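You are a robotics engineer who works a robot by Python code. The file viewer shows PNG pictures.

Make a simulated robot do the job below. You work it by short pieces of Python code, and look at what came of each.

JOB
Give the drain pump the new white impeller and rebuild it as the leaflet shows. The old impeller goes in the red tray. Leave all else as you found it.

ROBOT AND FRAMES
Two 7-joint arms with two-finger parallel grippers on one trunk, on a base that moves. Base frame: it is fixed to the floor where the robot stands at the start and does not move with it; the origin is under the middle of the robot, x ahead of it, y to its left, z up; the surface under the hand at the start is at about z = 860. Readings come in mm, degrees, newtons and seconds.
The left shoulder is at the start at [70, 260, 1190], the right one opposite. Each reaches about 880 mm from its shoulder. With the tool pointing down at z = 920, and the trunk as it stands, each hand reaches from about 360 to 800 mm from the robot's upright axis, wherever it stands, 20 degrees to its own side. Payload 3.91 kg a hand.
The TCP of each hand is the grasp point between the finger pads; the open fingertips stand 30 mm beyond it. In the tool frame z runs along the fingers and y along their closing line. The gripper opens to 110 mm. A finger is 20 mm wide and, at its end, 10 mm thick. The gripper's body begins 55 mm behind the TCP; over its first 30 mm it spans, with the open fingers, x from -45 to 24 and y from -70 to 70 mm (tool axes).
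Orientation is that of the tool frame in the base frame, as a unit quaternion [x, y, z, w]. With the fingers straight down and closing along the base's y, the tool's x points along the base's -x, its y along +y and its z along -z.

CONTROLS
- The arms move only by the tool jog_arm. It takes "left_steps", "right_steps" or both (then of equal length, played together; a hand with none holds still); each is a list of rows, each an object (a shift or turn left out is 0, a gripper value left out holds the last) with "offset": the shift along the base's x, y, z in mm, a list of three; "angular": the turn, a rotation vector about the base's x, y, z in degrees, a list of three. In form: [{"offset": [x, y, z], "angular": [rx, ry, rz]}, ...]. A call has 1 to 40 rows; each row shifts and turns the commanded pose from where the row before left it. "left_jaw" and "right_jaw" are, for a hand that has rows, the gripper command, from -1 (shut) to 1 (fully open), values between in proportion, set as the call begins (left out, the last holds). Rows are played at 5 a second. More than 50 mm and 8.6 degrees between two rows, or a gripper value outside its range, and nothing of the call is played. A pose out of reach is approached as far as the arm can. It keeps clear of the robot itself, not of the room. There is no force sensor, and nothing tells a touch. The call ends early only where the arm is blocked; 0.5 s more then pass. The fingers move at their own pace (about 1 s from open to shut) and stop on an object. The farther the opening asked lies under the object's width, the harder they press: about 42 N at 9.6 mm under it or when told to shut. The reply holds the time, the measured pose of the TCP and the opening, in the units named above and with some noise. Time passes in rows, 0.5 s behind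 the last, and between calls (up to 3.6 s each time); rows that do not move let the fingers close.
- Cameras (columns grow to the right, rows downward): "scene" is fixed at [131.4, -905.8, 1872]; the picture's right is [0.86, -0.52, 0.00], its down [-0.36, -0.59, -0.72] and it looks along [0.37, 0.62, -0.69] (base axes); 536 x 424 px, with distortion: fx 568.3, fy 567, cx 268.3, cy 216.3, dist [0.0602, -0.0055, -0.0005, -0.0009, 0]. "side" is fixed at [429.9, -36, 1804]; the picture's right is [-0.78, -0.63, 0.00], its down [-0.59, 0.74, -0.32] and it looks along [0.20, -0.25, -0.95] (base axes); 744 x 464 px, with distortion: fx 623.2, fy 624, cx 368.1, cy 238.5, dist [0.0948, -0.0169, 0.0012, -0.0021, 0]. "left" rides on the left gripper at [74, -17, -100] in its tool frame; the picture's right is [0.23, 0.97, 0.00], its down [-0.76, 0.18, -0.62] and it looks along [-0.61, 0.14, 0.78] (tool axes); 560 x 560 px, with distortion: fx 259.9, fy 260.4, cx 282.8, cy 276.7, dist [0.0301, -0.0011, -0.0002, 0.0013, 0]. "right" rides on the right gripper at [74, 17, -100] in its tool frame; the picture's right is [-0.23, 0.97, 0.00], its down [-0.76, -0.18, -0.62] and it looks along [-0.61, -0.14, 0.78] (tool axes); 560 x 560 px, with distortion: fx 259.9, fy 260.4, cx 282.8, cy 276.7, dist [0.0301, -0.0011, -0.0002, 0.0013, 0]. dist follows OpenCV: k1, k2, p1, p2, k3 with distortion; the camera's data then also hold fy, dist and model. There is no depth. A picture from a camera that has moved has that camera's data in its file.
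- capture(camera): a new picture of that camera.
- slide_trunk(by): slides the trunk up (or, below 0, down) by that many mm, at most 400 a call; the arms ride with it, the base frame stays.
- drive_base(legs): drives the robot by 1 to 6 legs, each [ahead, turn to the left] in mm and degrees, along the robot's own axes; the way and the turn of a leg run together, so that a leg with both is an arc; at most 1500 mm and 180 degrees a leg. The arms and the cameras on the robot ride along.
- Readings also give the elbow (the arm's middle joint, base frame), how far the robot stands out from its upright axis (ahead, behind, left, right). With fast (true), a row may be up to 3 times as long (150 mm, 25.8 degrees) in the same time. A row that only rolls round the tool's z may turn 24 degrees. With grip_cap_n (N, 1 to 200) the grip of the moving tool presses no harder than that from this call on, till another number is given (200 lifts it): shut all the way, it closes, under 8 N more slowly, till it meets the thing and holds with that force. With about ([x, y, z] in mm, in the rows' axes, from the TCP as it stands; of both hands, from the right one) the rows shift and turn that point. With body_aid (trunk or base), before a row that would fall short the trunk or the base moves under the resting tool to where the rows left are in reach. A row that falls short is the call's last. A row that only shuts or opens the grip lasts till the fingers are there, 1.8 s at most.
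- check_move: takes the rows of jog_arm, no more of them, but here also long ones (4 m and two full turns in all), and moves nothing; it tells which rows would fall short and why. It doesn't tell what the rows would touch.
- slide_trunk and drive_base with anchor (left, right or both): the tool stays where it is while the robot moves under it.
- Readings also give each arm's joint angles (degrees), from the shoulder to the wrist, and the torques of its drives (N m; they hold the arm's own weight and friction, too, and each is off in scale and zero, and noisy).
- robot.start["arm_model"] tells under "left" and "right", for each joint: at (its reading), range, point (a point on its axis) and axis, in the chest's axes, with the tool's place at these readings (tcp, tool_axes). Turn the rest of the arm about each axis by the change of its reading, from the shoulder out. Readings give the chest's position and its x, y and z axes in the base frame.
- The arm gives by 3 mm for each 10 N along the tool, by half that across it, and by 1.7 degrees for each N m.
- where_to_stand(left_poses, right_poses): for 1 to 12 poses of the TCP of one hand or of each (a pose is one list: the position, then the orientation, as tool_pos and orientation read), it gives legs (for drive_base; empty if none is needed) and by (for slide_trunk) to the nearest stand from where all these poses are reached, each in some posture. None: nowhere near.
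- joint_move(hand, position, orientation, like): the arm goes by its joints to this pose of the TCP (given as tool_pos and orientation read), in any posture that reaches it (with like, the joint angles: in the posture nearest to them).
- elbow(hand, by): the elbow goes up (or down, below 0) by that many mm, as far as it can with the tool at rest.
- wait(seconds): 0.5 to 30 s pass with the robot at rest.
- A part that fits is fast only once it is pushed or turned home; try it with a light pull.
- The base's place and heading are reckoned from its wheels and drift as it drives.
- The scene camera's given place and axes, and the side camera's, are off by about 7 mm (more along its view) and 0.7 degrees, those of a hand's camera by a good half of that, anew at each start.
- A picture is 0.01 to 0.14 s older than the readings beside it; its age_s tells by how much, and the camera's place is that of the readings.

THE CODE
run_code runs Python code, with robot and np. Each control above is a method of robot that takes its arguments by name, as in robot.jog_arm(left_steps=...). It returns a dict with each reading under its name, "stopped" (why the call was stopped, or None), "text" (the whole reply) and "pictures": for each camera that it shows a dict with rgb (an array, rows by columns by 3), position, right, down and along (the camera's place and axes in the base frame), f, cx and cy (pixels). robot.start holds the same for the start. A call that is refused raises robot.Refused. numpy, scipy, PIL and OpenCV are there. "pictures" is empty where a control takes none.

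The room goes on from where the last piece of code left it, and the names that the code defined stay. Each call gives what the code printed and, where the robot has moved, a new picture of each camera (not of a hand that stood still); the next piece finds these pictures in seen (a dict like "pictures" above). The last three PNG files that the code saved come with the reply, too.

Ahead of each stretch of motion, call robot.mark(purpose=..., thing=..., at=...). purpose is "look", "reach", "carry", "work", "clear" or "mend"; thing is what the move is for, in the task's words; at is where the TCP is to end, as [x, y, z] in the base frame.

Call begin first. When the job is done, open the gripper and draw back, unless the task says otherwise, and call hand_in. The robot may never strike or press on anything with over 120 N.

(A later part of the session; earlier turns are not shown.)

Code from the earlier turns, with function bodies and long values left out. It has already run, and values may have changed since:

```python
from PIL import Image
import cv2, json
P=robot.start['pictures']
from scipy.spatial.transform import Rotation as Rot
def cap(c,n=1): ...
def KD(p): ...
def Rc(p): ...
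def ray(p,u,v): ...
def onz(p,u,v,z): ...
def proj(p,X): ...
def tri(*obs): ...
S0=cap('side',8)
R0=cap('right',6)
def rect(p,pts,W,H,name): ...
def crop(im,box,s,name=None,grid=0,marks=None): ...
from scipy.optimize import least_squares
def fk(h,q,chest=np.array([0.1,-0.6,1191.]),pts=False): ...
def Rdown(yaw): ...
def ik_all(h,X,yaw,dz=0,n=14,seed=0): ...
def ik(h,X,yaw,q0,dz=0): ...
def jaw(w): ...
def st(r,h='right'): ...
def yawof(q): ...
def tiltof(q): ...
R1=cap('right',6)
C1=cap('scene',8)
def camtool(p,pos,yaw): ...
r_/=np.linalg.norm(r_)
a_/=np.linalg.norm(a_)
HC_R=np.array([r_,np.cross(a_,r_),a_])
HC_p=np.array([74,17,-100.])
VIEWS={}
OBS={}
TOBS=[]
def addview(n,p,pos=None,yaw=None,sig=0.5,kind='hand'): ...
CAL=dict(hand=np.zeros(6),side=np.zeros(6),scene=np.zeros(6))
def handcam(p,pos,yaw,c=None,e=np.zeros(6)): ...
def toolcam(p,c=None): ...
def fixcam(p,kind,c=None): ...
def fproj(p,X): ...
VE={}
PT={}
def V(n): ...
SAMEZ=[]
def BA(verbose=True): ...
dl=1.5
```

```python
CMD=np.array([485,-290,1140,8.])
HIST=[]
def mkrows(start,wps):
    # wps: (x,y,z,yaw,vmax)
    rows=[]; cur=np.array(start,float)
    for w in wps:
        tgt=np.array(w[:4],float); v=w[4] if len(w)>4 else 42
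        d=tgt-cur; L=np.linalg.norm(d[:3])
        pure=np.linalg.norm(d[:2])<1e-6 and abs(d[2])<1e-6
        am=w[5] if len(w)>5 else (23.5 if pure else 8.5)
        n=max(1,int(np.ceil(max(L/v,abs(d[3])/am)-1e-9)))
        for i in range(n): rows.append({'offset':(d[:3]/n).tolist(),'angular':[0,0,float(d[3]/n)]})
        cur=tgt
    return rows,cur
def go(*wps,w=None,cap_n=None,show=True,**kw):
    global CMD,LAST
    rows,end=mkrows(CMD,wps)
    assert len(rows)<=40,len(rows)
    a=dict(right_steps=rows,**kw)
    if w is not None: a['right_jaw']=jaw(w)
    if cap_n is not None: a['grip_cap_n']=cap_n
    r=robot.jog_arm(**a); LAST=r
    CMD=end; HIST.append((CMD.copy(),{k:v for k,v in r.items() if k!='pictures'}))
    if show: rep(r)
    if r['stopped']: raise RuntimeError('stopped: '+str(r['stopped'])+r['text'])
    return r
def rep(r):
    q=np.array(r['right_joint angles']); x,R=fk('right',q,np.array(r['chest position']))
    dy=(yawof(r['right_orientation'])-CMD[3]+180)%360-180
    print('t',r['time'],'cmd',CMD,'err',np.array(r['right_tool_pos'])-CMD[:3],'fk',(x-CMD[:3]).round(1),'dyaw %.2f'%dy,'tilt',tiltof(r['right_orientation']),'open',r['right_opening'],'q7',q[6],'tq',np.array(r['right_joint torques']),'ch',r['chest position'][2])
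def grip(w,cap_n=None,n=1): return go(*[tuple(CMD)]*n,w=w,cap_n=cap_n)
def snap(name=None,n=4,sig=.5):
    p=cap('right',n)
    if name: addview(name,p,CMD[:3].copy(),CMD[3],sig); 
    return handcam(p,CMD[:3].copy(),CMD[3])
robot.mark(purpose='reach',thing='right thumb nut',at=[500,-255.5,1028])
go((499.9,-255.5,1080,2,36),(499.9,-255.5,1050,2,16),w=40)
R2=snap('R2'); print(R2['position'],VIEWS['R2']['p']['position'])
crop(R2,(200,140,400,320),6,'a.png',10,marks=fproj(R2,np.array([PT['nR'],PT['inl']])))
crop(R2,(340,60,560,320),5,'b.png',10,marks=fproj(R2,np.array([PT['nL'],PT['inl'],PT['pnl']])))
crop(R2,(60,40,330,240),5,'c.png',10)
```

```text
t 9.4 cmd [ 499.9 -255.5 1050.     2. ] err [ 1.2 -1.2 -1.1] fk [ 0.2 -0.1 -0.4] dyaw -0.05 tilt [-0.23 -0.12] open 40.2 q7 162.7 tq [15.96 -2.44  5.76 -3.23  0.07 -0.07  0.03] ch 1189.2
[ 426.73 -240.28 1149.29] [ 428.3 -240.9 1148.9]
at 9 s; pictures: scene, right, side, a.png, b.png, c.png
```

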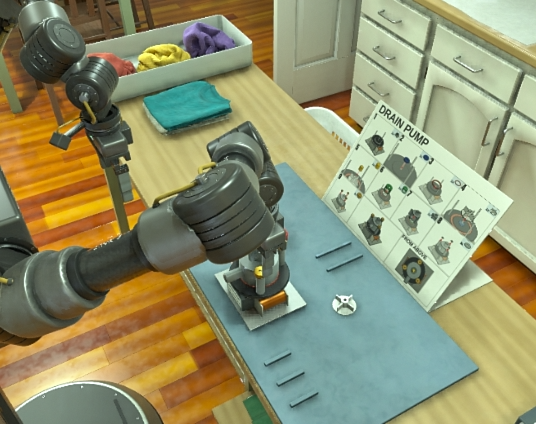

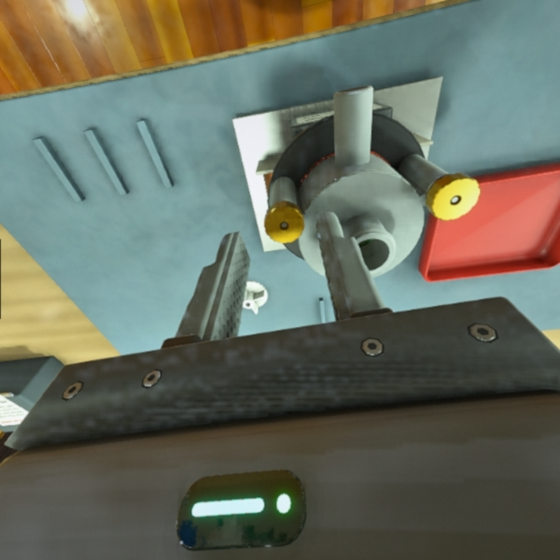

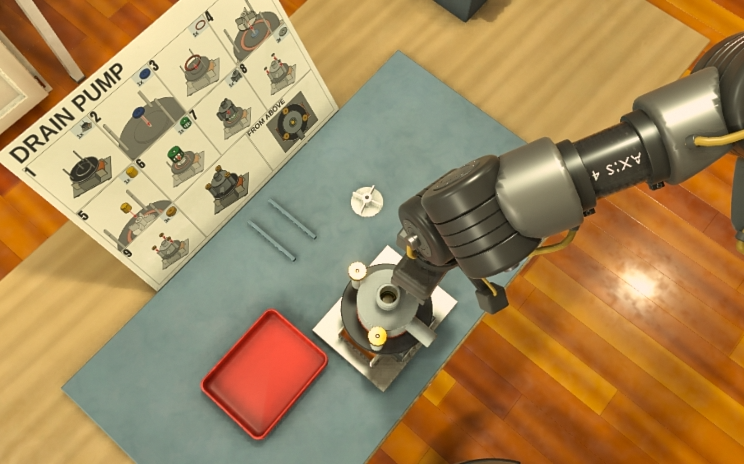

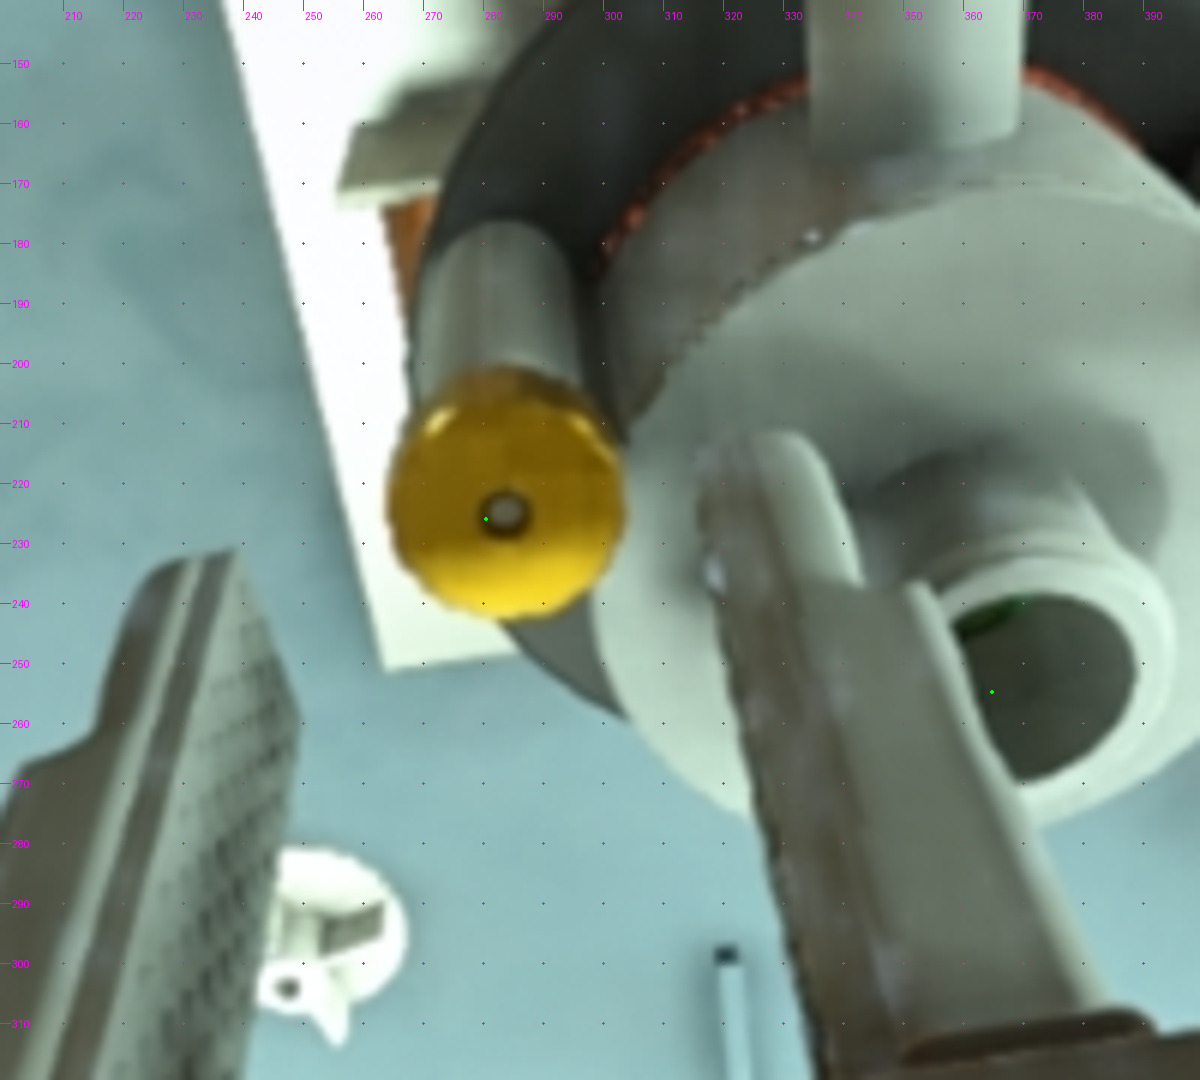

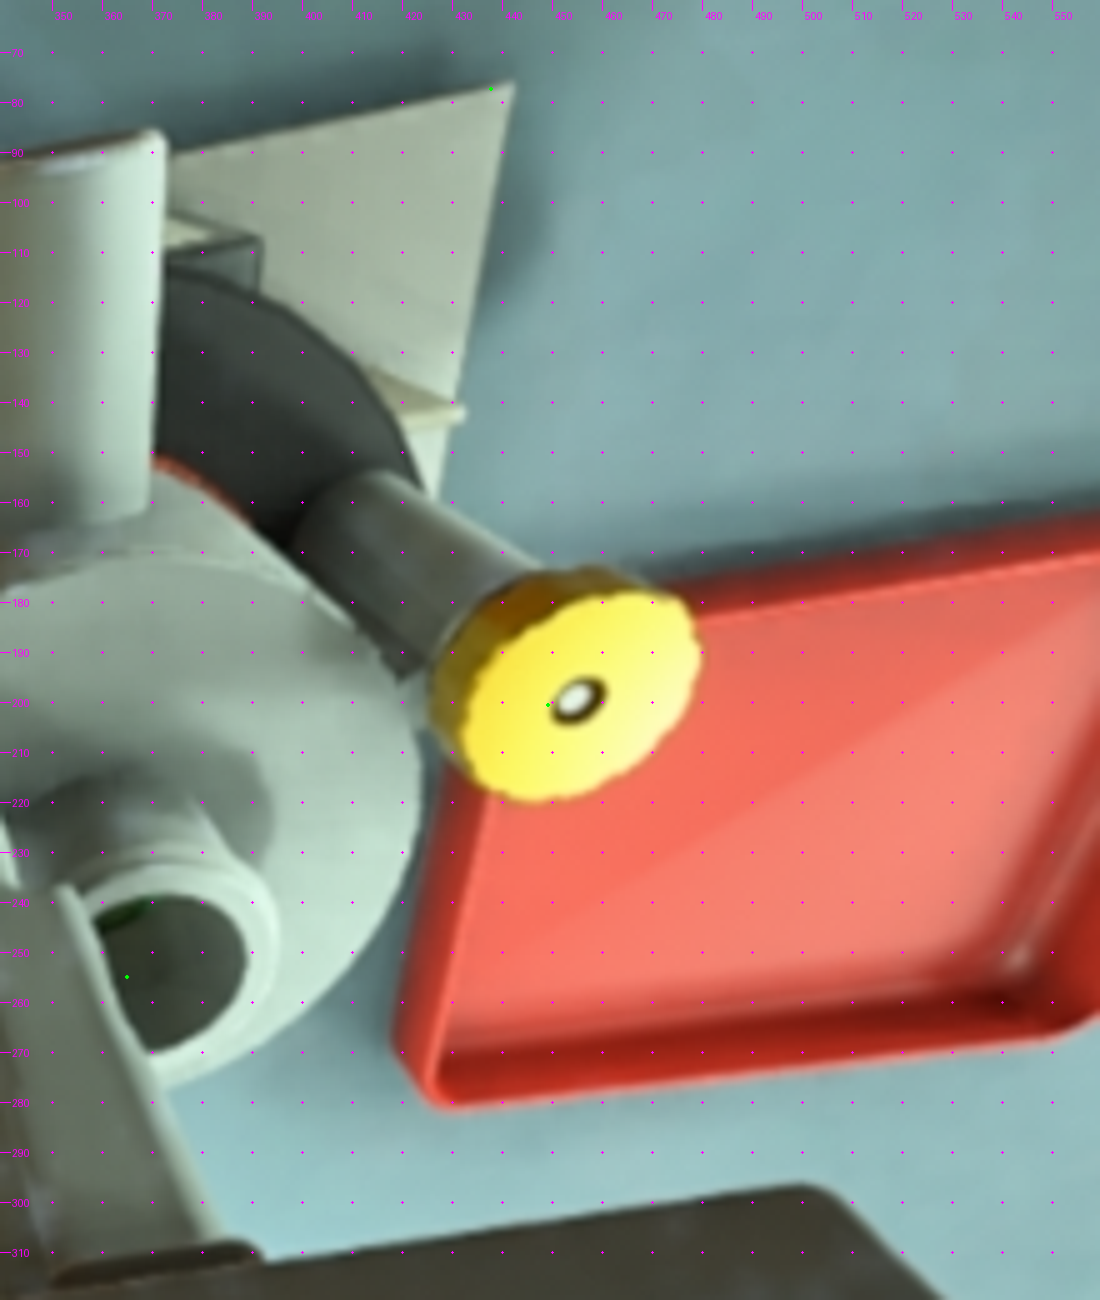

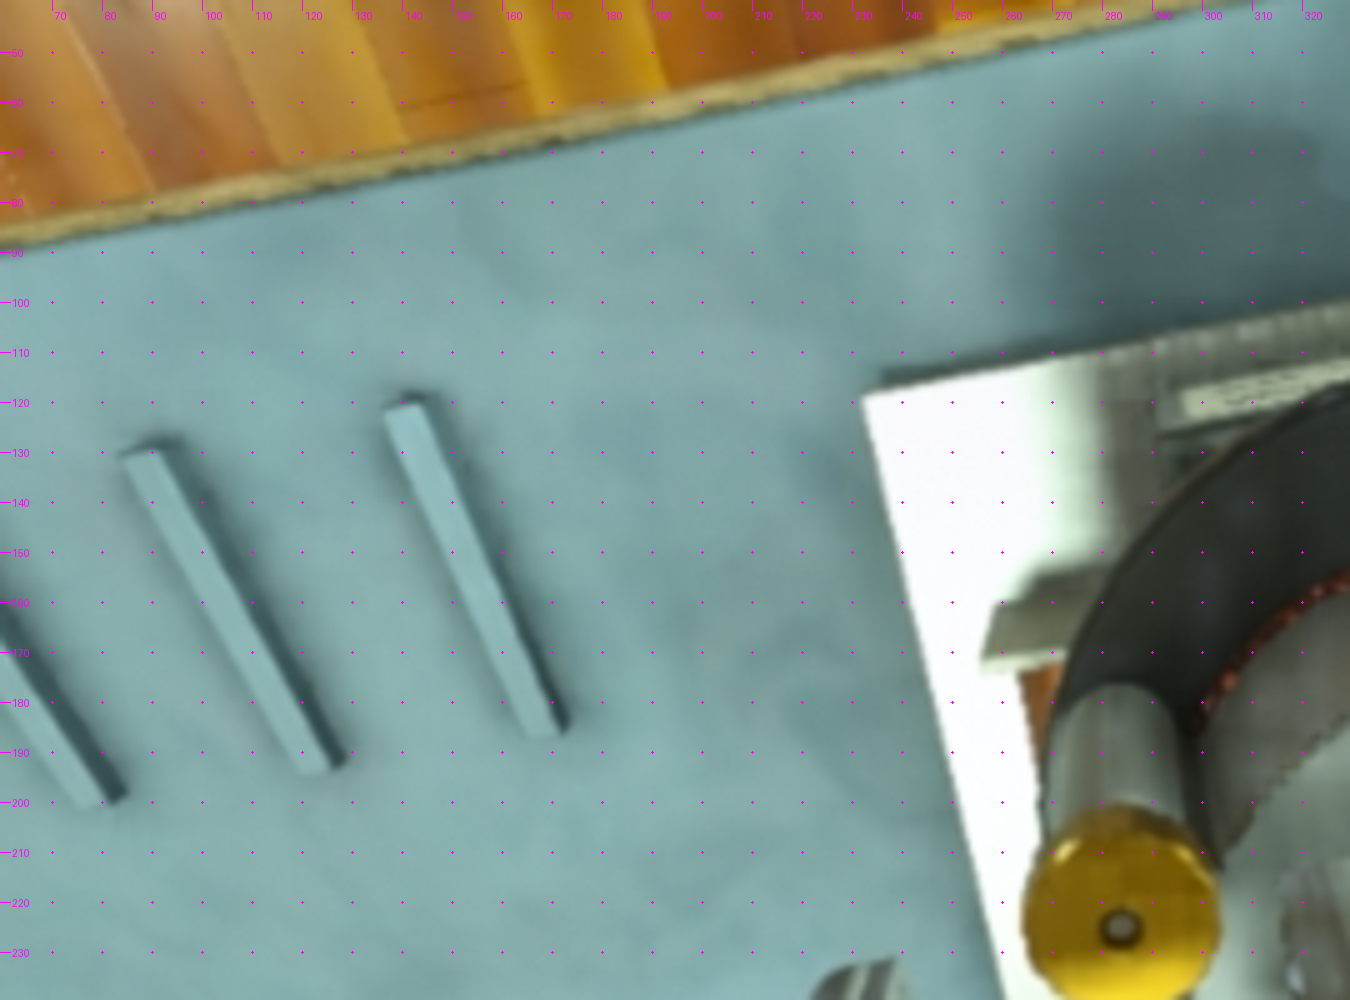

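```python
p=cap('right',4); print(p['position'],p['along']*100,p['right']*100,p['age_s']); p0=VIEWS['R2']['p']; print(p0['position'],p0['along']*100,p0['right']*100,p0['age_s'])
def shift(a,b,box):
    A=cv2.cvtColor(a['rgb'],cv2.COLOR_RGB2GRAY).astype(np.float32)[box[1]:box[3],box[0]:box[2]]; B=cv2.cvtColor(b['rgb'],cv2.COLOR_RGB2GRAY).astype(np.float32)[box[1]:box[3],box[0]:box[2]]
    w=np.eye(2,3,dtype=np.float32); _,w=cv2.findTransformECC(A,B,w,cv2.MOTION_TRANSLATION,(3,100,1e-6),None,1); return w[:,2]
print(shift(p0,p,(255,160,310,250)),shift(p0,p,(420,160,490,230)),shift(p0,p,(20,100,200,220)))
OBS['R2'].update(nR=(283.7,225.2),nL=(455.4,199.8),imp=(247.6,304),pnr=(231.8,118.7),pnl=(442.5,75.8),pfr=(263.5,251.5),r1n=(140,121,.6),r1f=(167.7,187,.6),r2n=(87.3,130,.6),r2f=(122.3,194,.6),r3f=(78,201,.6))
BA()
```

```text
[ 428.3 -240.9 1148.9] [ 60.84 -12.29 -78.4 ] [19.26 98.12 -0.44] 0.1
[ 428.3 -240.9 1148.9] [ 60.84 -12.29 -78.4 ] [19.26 98.12 -0.44] 0.1
[ 0.01 -0.01] [-0. -0.] [-0.  0.]
S None {}
C None {'r3f': [0.0, -1.2]}
R0 [ 0.09  0.53 -0.03  0.02  0.   -0.04] {}
R1 [-0.26  1.    0.86  0.06 -0.    0.03] {}
R2 [ 0.2  -0.91 -0.57 -0.06  0.02  0.03] {}
tool [[0.1, 0.1], [-0.2, -0.5], [-0.1, -0.4], [0.3, 0.5], [0.2, 0.2], [-0.4, -0.3], [0.4, 1.3]]
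{'hand': array([-1.5 ,  0.22,  0.6 , -0.36,  0.17, -0.2 ]), 'side': array([-3.63, -2.48,  3.44,  0.01,  0.26, -0.09]), 'scene': array([-1.22,  0.81,  0.69, -0.11,  0.18,  0.04])} sd hand [0.5  0.53 0.55 0.17 0.18 0.15]
imp [ 663.18 -334.91  892.32] [1.44 0.97 1.7 ]
inl [ 524.04 -205.78 1015.18] [0.92 0.82 1.47]
nF [ 577.83 -207.91 1005.28] [1.1  0.96 1.18]
nL [ 502.85 -156.56 1005.29] [0.81 0.93 1.17]
nR [ 499.49 -254.31 1005.28] [0.72 0.63 1.17]
pfr [ 590.92 -295.71  882.12] [1.23 0.9  1.57]
pnl [ 457.73 -116.62  882.1 ] [0.92 1.22 1.58]
pnr [ 452.26 -291.23  882.08] [0.79 0.78 1.57]
r1f [ 497.93 -375.33  877.87] [0.97 0.87 1.55]
r1n [ 439.87 -372.71  877.86] [0.84 0.85 1.55]
r2f [ 496.37 -424.97  877.88] [1.01 0.99 1.56]
r2n [ 438.07 -422.51  877.87] [0.89 0.95 1.55]
r3f [ 494.79 -474.85  877.85] [1.06 1.13 1.56]
r3n [ 436.49 -472.27  877.87] [0.98 1.11 1.56]
at 9 s; pictures: none, as the robot has not moved
```

```python
go((499.3,-253.6,1040,2,12),(499.3,-253.6,1028,2,8))
R3=snap('R3'); print(R3['position'],VIEWS['R3']['p']['position'],R3['along']*100,VIEWS['R3']['p']['along']*100,R3['right']*100,VIEWS['R3']['p']['right']*100)
def circ(c,r,n=36):
    a=np.linspace(0,2*np.pi,n,endpoint=False); return np.c_[c[0]+r*np.cos(a),c[1]+r*np.sin(a),np.full(n,c[2])]
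TC=toolcam(R0)
crop(R3,(220,180,350,300),9,'a.png',10,marks=fproj(TC,np.r_[circ([0,0,1028-1005.3],12.5),[[0,0,1028-1005.3]]]))
crop(R3,(340,60,560,320),5,'b.png',10,marks=fproj(R3,np.array([PT['nL'],PT['inl'],PT['pnl']])))
crop(R3,(0,80,300,330),4,'c.png',10)
```

```text
t 10.4 cmd [ 499.3 -253.6 1028.     2. ] err [0.1 0.4 0.5] fk [-1.   1.4  0.9] dyaw -0.05 tilt [-0.23 -0.12] open 40.2 q7 163.9 tq [16.46 -1.74  5.6  -2.28  0.03 -0.09 -0.02] ch 1189.2
[ 426.24 -238.92 1127.4 ] [ 426.4 -238.8 1129.1] [ 60.88 -11.31 -78.52] [ 60.86 -12.09 -78.43] [18.95 98.19  0.55] [19.29 98.12 -0.17]
at 10 s; pictures: scene, right, side, a.png, b.png, c.png
```

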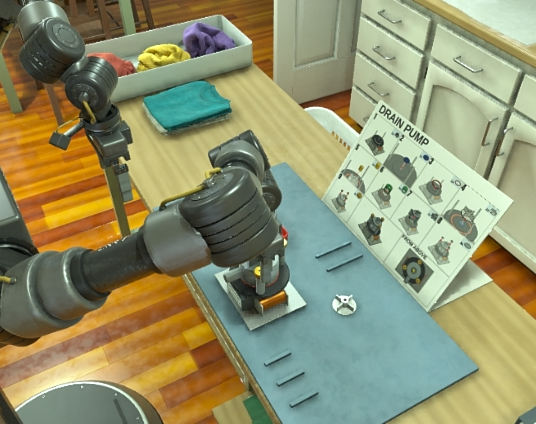

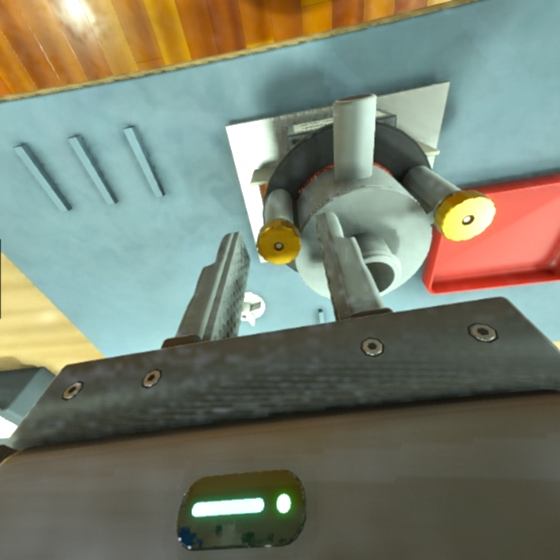

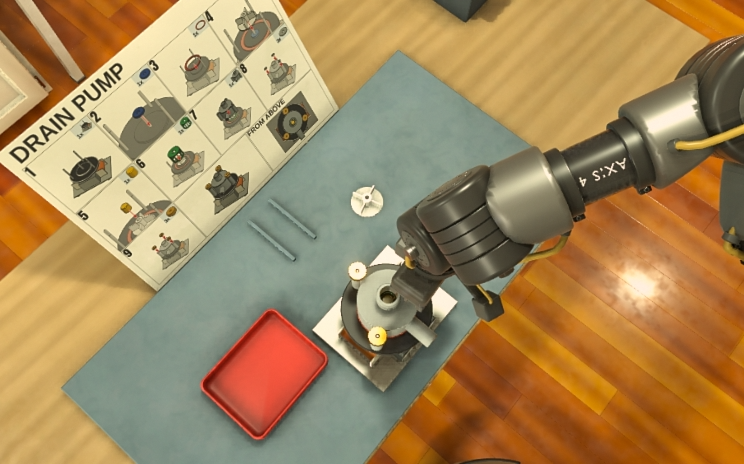

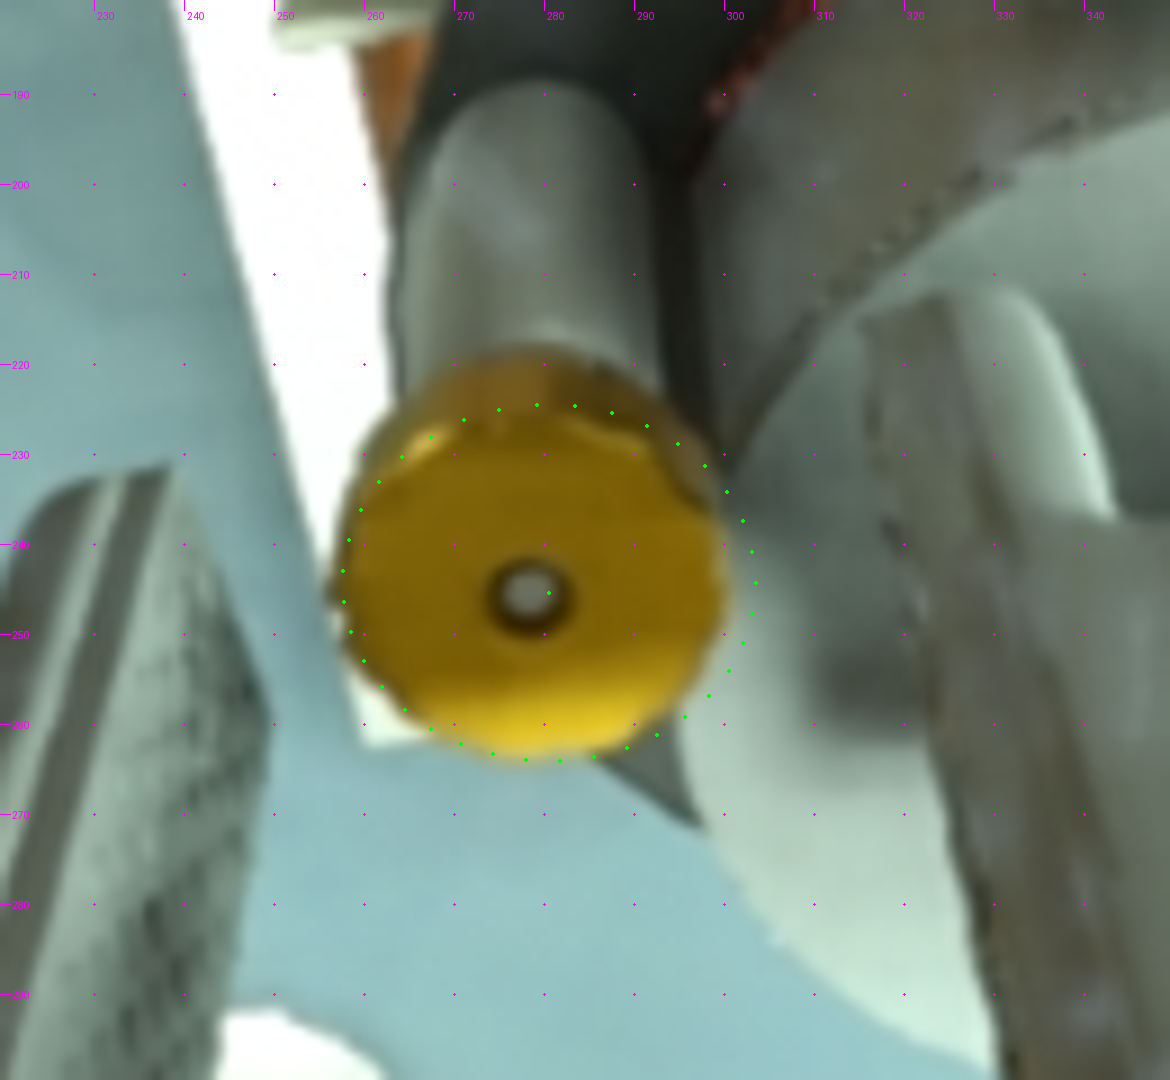

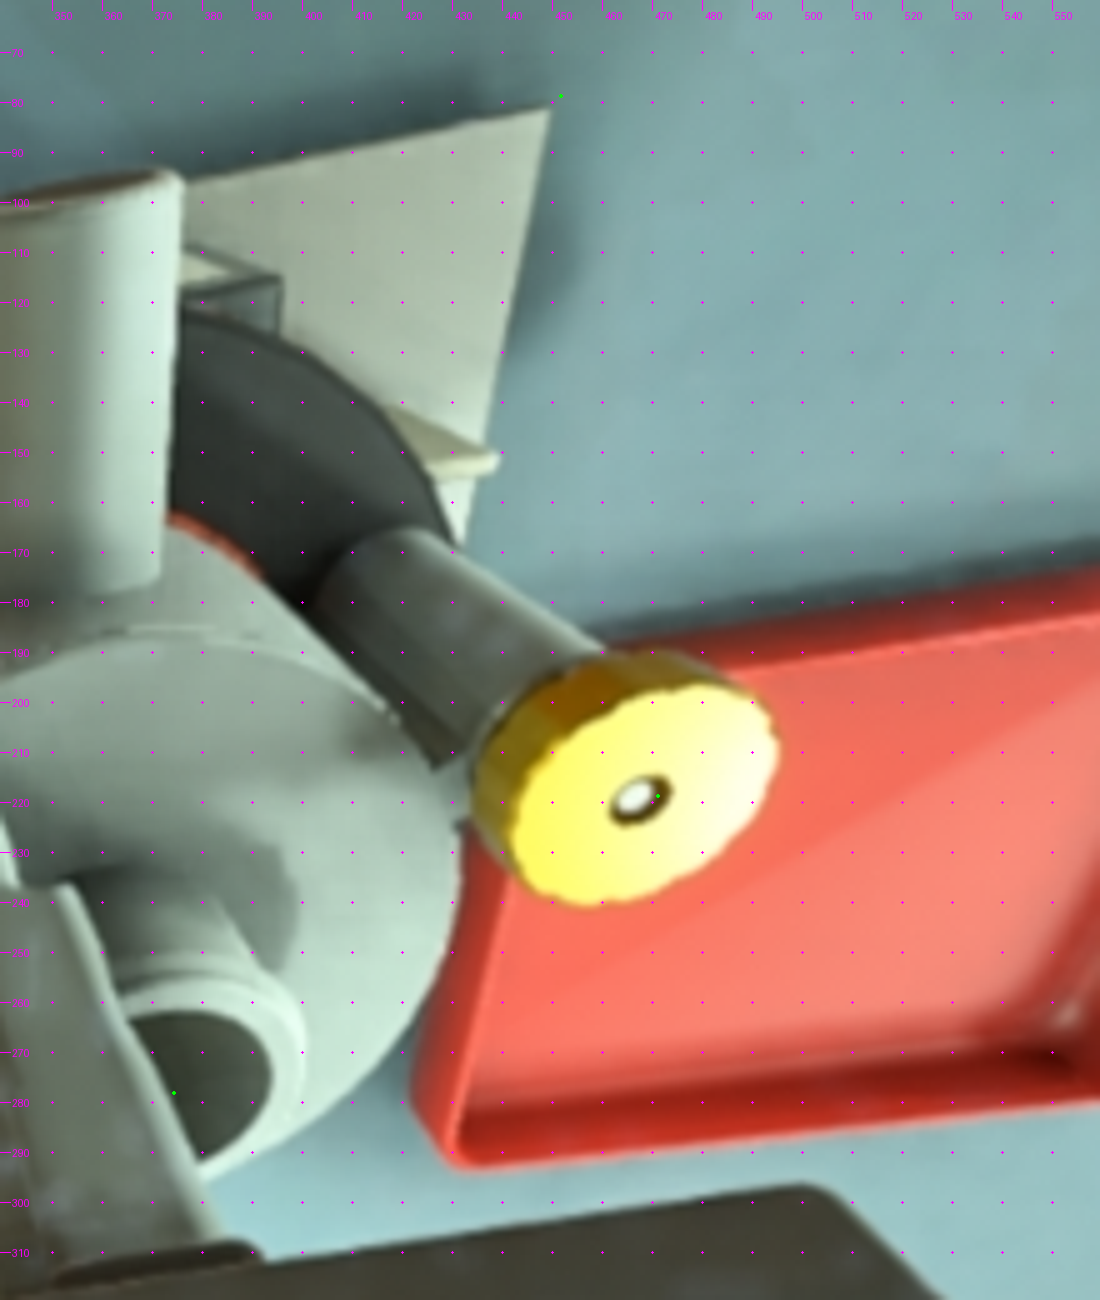

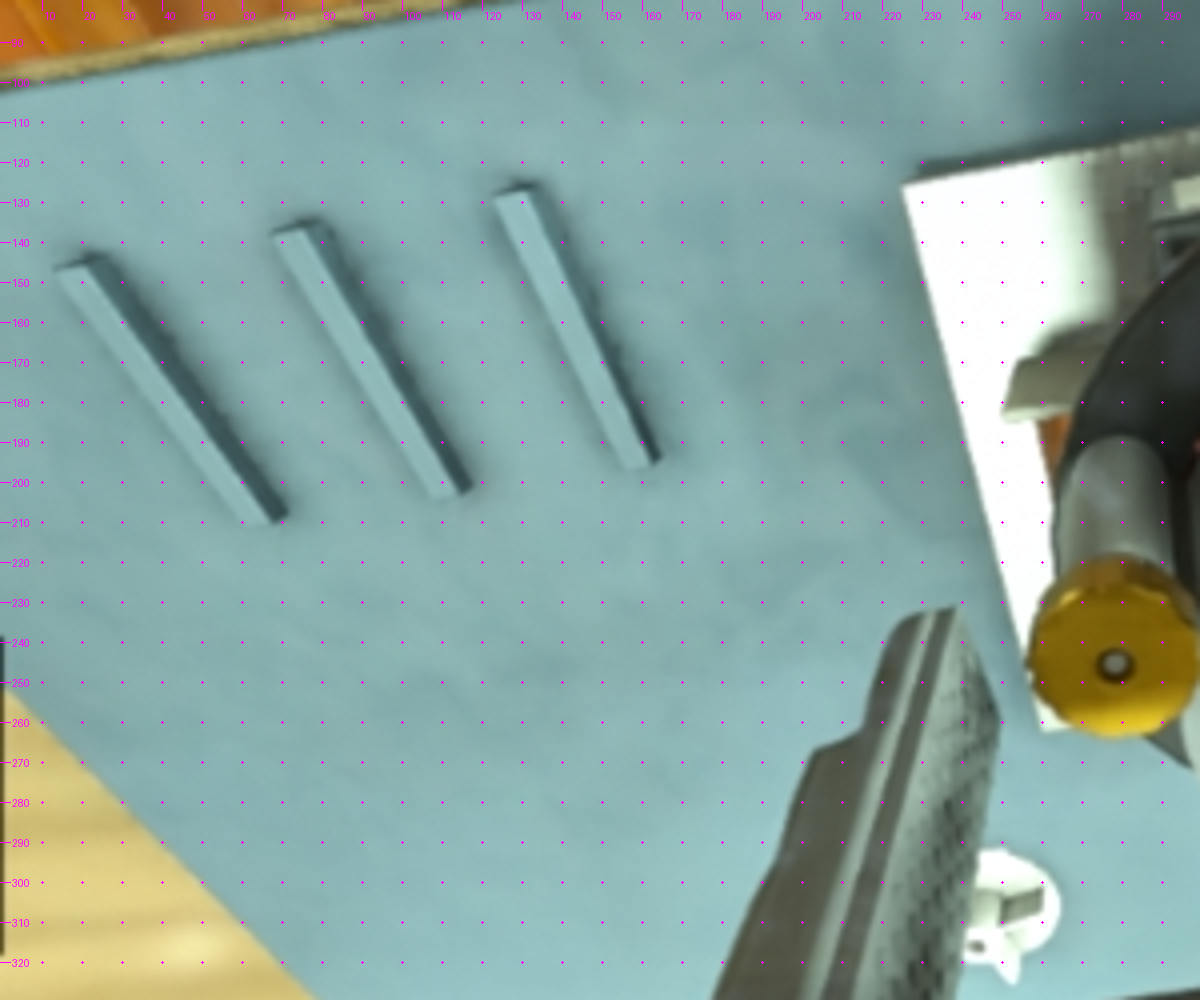

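```python
OBS['R3'].update(nR=(278.4,246),nL=(467.7,219.5),imp=(243.8,316),pnr=(225,125.6),pnl=(449.8,81.2),pfr=(260,262.5),r1n=(126.7,127.7,.6),r1f=(158,196.3,.6),r2n=(71.3,137.3,.6),r2f=(110,203.7,.6),r3n=(17.5,146.3,.6),r3f=(63.7,210.3,.6))
for v in VIEWS.values(): v['sig']=max(v['sig'],.8)
BA(False); print(CAL['hand'],VE,PT['nR'],PT['nL'],PT['nF'])
robot.mark(purpose='work',thing='right thumb nut',at=[499.3,-254.3,1030])
go((499.3,-254.3,1028,2),w=30)
grip(0)
Ra=snap()
try:
    go((499.3,-254.3,1028.4,96,42,23.5))
except robot.Refused as e:
    print('refused',e); go((499.3,-254.3,1028,96))
Rb=snap('R4')
TC=toolcam(R0)
I=[crop(p,(220,180,350,300),6,None,10,marks=fproj(TC,np.r_[circ([0,0,1028-1005.3],12),[[0,0,1028-1005.3]]])) for p in (Ra,Rb)]
def side_by(I,name):
    W=sum(i.width for i in I); o=Image.new('RGB',(W,max(i.height for i in I))); x=0
    for i in I: o.paste(i,(x,0)); x+=i.width
    o.save(name)
side_by(I,'a.png')
```

```text
[-1.62  0.69  0.63 -0.2   0.2  -0.14] {'R0': array([ 0.14,  0.15, -0.15,  0.01,  0.  , -0.06]), 'R1': array([-0.03,  0.88,  0.45,  0.06, -0.02,  0.  ]), 'R2': array([ 0.57, -1.34, -1.32, -0.03,  0.  , -0.  ]), 'R3': array([-0.52,  0.17,  0.7 , -0.03,  0.04,  0.07])} [ 499.94 -254.77 1004.36] [ 503.32 -157.02 1004.34] [ 578.4  -208.5  1004.35]
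t 11.0 cmd [ 499.3 -254.3 1028.     2. ] err [-1.  -0.8  0.3] fk [-1.2  0.7 -0.5] dyaw -0.05 tilt [-0.23 -0.12] open 30.1 q7 163.8 tq [16.03 -1.61  5.86 -2.04  0.05 -0.14  0.06] ch 1189.2
t 11.5 cmd [ 499.3 -254.3 1028.     2. ] err [-0.9 -0.8 -0.3] fk [-0.7  0.5 -0.1] dyaw -0.05 tilt [-0.11 -0.23] open 23.8 q7 163.7 tq [16.11 -2.39  5.87 -2.72  0.29 -0.1   0.05] ch 1189.4
t 12.8 cmd [ 499.3 -254.3 1028.4   96. ] err [ 0.9 -2.4 -0.7] fk [-0.2 -2.5  0.2] dyaw 0.16 tilt [ 0.09 -0.24] open 23.7 q7 69.5 tq [16.52 -3.21  7.64 -1.3   1.32  0.56 -0.02] ch 1190.6
at 13 s; pictures: scene, right, side, a.png
```

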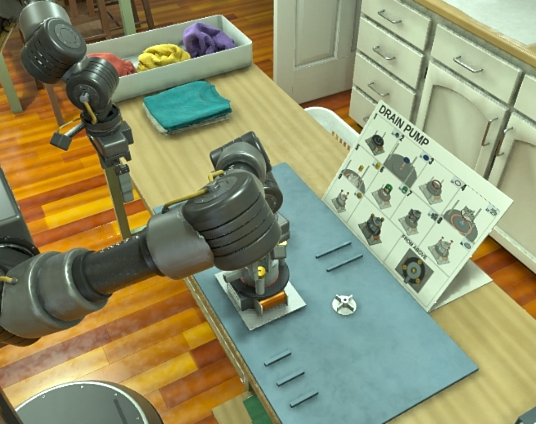

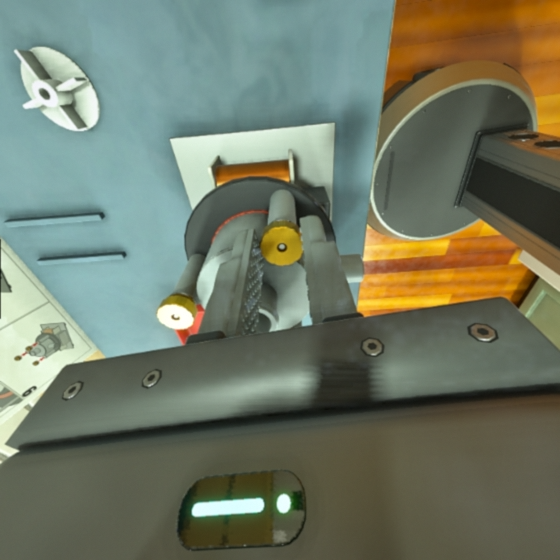

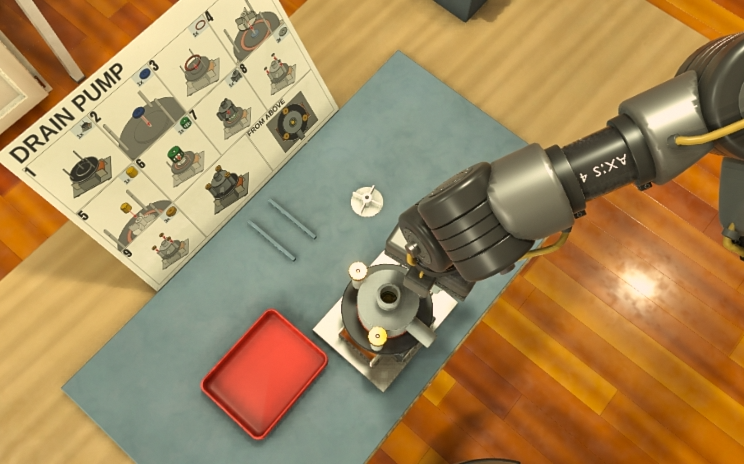

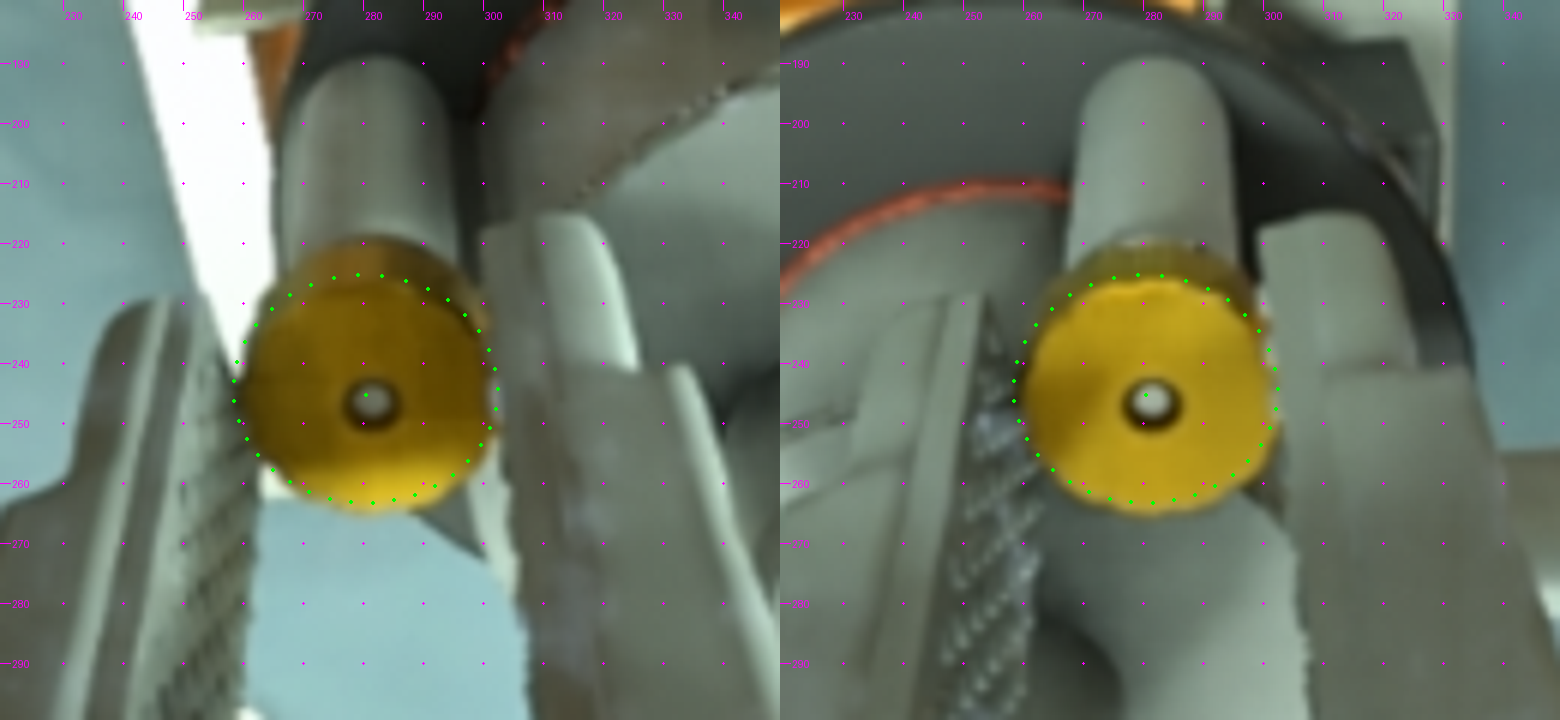

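```python
S2=cap('side',4)
print('nF',shift(S0,S2,(344,258,370,284)),'nL',shift(S0,S2,(364,322,390,348)),'plate',shift(S0,S2,(305,315,335,345)),shift(S0,S2,(368,372,398,398)),'imp',shift(S0,S2,(345,180,390,222)))
R4=handcam(VIEWS['R4']['p'],CMD[:3],CMD[3])
crop(R4,(0,30,200,340),4,'a.png',10,marks=fproj(R4,np.array(list(PT.values()))))
crop(R4,(150,110,370,340),5,'b.png',10,marks=fproj(R4,np.array(list(PT.values()))))
print(VIEWS['R4']['p']['position'],R4['position'])
```

```text
nF [ 0.57 -0.01] nL [0.07 0.14] plate [ 0.26 -0.29] [-0.31  0.14] imp [0.03 0.03]
[ 491.1 -331.2 1128.3] [ 489.27 -328.14 1127.77]
at 13 s; pictures: a.png, b.png
```

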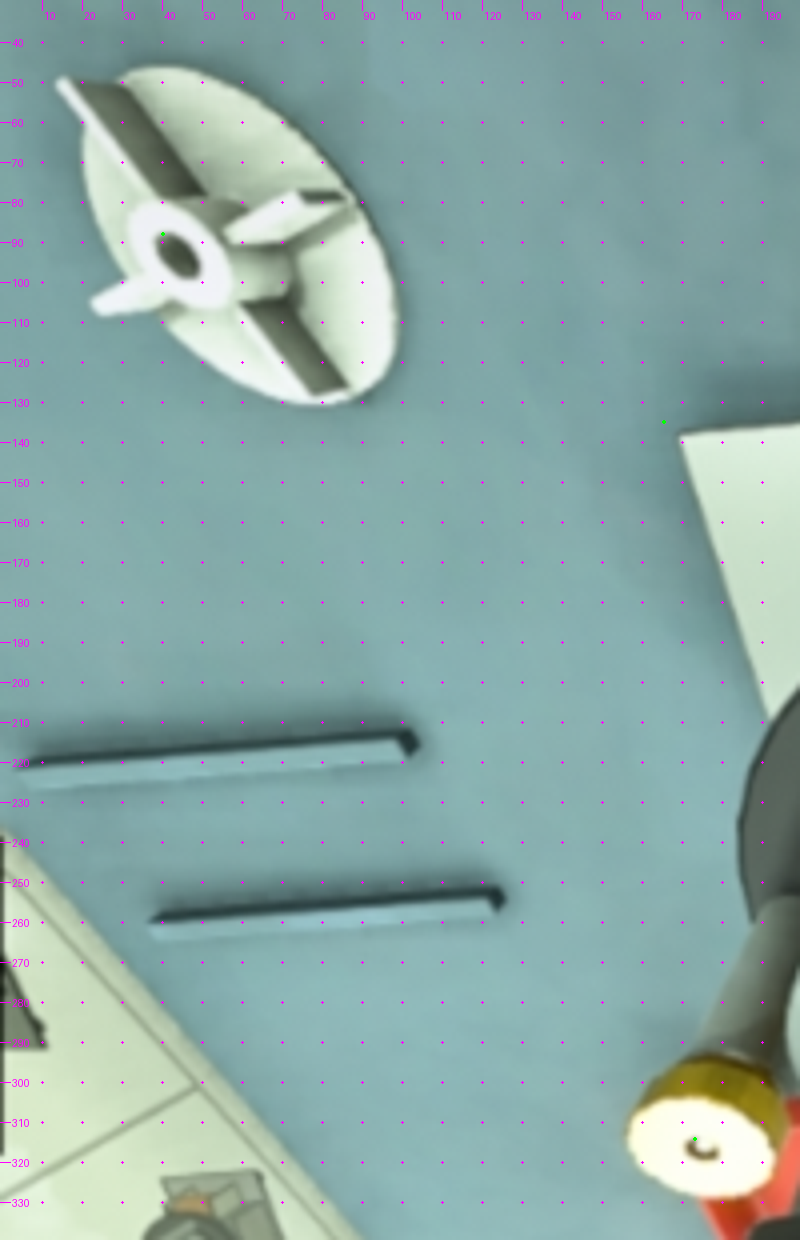

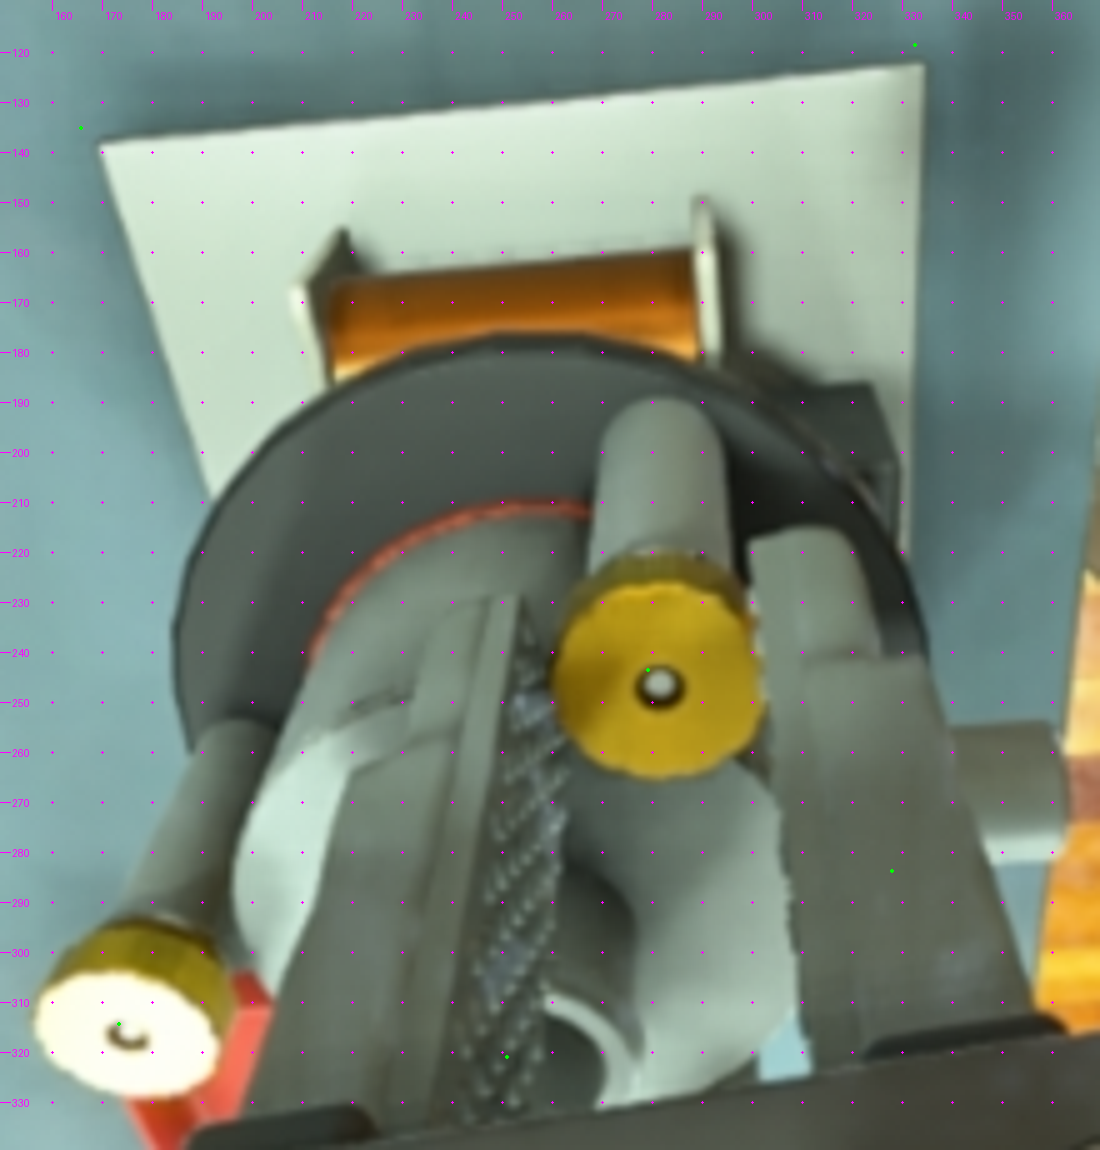

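```python
VIEWS['R4']['pos']=np.array([499.7,-256.7,1028.3]); VIEWS['R4']['sig']=.7
OBS['R4'].update(imp=(43.8,93.5),pfr=(169,138,.7),pnr=(334.3,122.2,.7),nR=(281.5,247,.7),nF=(175.2,316.3,.9))
BA()
TC=toolcam(R0)
for z in (22,23,24,25): print(z,onz(TC,281.4,247,z),onz(TC,259.8,247,z),onz(TC,302.7,247,z))
```

```text
S None {}
C None {'r3f': [0.0, -1.2]}
R0 [ 0.13  0.23 -0.21  0.02 -0.   -0.04] {}
R1 [-0.12  0.85  0.46  0.06 -0.02  0.02] {}
R2 [ 0.4  -1.35 -1.24 -0.03  0.    0.01] {}
R3 [-0.7   0.17  0.8  -0.03  0.03  0.09] {}
R4 [ 0.29 -0.02 -0.04 -0.01 -0.   -0.06] {'pfr': [-0.9, 0.7], 'pnr': [-0.7, -0.1]}
tool [[0.1, 0.2], [-0.2, -0.4], [0.1, -0.4], [0.4, 0.4], [0.1, 0.3], [-0.3, -0.3], [0.4, 1.3]]
{'hand': array([-1.58,  0.58,  0.53, -0.24,  0.22, -0.15]), 'side': array([-3.12, -2.11,  3.4 , -0.03,  0.27, -0.16]), 'scene': array([-1.52,  0.75,  0.71, -0.14,  0.19, -0.01])} sd hand [0.39 0.42 0.48 0.12 0.11 0.15]
imp [ 663.45 -335.59  891.81] [1.14 0.72 1.42]
inl [ 524.25 -206.22 1014.59] [0.77 0.69 1.31]
nF [ 578.32 -208.73 1004.47] [0.85 0.8  0.92]
nL [ 503.09 -156.99 1004.49] [0.65 0.76 0.92]
nR [ 499.71 -254.8  1004.5 ] [0.53 0.49 0.91]
pfr [ 590.93 -296.57  881.36] [0.88 0.63 1.31]
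pnl [ 458.05 -117.2   881.34] [0.7  0.96 1.31]
pnr [ 452.32 -291.74  881.33] [0.53 0.52 1.3 ]
r1f [ 497.93 -376.14  877.4 ] [0.7  0.64 1.33]
r1n [ 439.74 -373.41  877.39] [0.61 0.63 1.33]
r2f [ 496.33 -425.92  877.41] [0.76 0.76 1.33]
r2n [ 437.99 -423.2   877.4 ] [0.67 0.74 1.33]
r3f [ 494.67 -475.64  877.38] [0.83 0.89 1.33]
r3n [ 436.47 -472.81  877.37] [0.77 0.9  1.33]
22 [-0.7   0.34 22.  ] [  1.97 -11.14  22.  ] [-3.34 11.66 22.  ]
23 [-1.3  0.2 23. ] [  1.39 -11.37  23.  ] [-3.96 11.62 23.  ]
24 [-1.9   0.06 24.  ] [  0.81 -11.61  24.  ] [-4.59 11.57 24.  ]
25 [-2.5  -0.08 25.  ] [  0.23 -11.84  25.  ] [-5.21 11.52 25.  ]
at 13 s; pictures: none, as the robot has not moved
```

```python
def tcp_for(N,off,yaw):
    M=Rdown(yaw).as_matrix(); return np.array(N[:2],float)-(M@np.array([off[0],off[1],0]))[:2]
def arc(N,off,y0,y1,z0,z1,step=23.5):
    n=int(np.ceil(abs(y1-y0)/step-1e-9)); W=[]
    for i in range(1,n+1):
        y=y0+(y1-y0)*i/n; W.append((*tcp_for(N,off,y),z0+(z1-z0)*i/n,y,42,24))
    return W
N=[499.8,-254.9]
go(*arc(N,(-1.7,0),96,331,1028.4,1030.4))
Rb=snap()
def nutview(ps,name='a.png',z=23.7,box=(220,180,350,300),s=6,r=12):
    side_by([crop(p,box,s,None,10,marks=fproj(TC,np.r_[circ([0,0,z],r),[[0,0,z]]])) for p in ps],name)
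nutview([Ra,Rb])
def pumpshift(ref=None):
    S=cap('side',3); ref=ref or S0
    o={}
    for k,b in dict(nF=(344,258,370,284),nL=(364,322,390,348),pfl=(305,315,335,345),pnl=(368,372,398,398),pfr=(374,238,400,260),pnr=(440,288,464,314)).items():
        try: o[k]=(shift(ref,S,b)*1.45).round(1).tolist()
        except Exception as e: pass
    print(o); return S
S=pumpshift()
```

```text
Traceback (most recent call last):
  File "code19", line 10, in <module>
    go(*arc(N,(-1.7,0),96,331,1028.4,1030.4))
    ~~^^^^^^^^^^^^^^^^^^^^^^^^^^^^^^^^^^^^^^^
  File "code13", line 23, in go
    r=robot.jog_arm(**a); LAST=r
Refused: row 1 steps farther than a row can; nothing moved
at 13 s; pictures: scene, side
```

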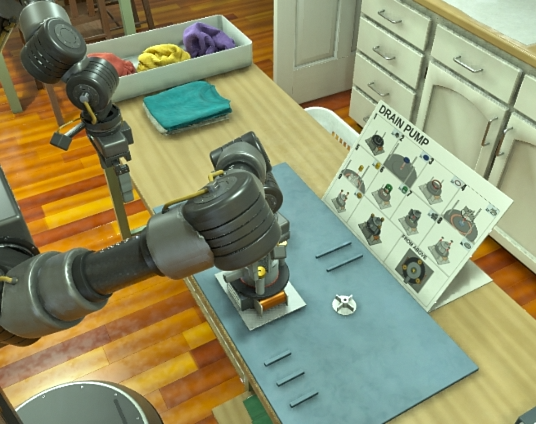

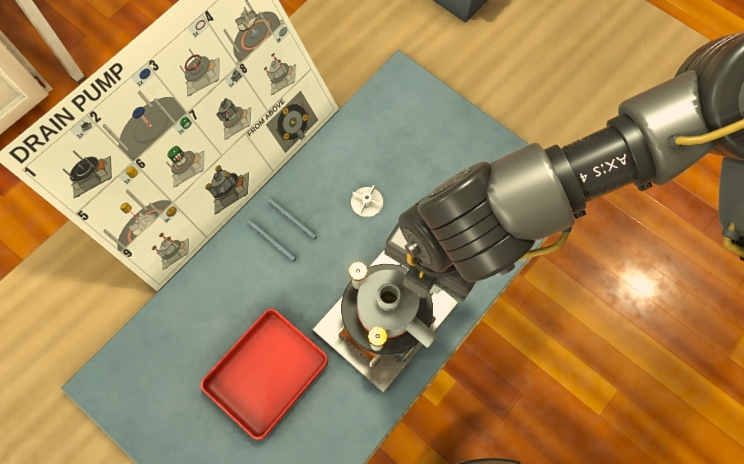

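```python
def nutview(ps,name='a.png',z=23.7,box=(220,180,350,300),s=6,r=12):
    side_by([crop(p,box,s,None,10,marks=fproj(TC,np.r_[circ([0,0,z],r),[[0,0,z]]])) for p in ps],name)
def pumpshift(ref=None):
    S=cap('side',3); ref=ref or S0
    o={}
    for k,b in dict(nF=(344,258,370,284),nL=(364,322,390,348),pfl=(305,315,335,345),pnl=(368,372,398,398),pfr=(374,238,400,260),pnr=(440,288,464,314)).items():
        try: o[k]=(shift(ref,S,b)*1.45).round(1).tolist()
        except Exception as e: pass
    print(o); return S
go((*tcp_for(N,(-1.7,0),104),1028.5,104),*arc(N,(-1.7,0),104,331,1028.5,1030.4))
Rb=snap()
nutview([Ra,Rb])
S=pumpshift()
```

```text
t 15.5 cmd [ 498.31 -254.08 1030.4   331.  ] err [-0.61  0.38 -2.2 ] fk [-0.2  1.6 -0.8] dyaw 0.29 tilt [-0.17  0.28] open 23.7 q7 -165.0 tq [18.59 -2.18  6.08 -4.06 -0.46 -0.26  0.07] ch 1192.1
{'nF': [1.2000000476837158, -0.20000000298023224], 'nL': [0.20000000298023224, 0.30000001192092896], 'pfl': [0.5, -0.5], 'pnl': [-0.30000001192092896, 0.10000000149011612], 'pfr': [1.2999999523162842, -0.5]}
at 16 s; pictures: scene, right, side, a.png
```

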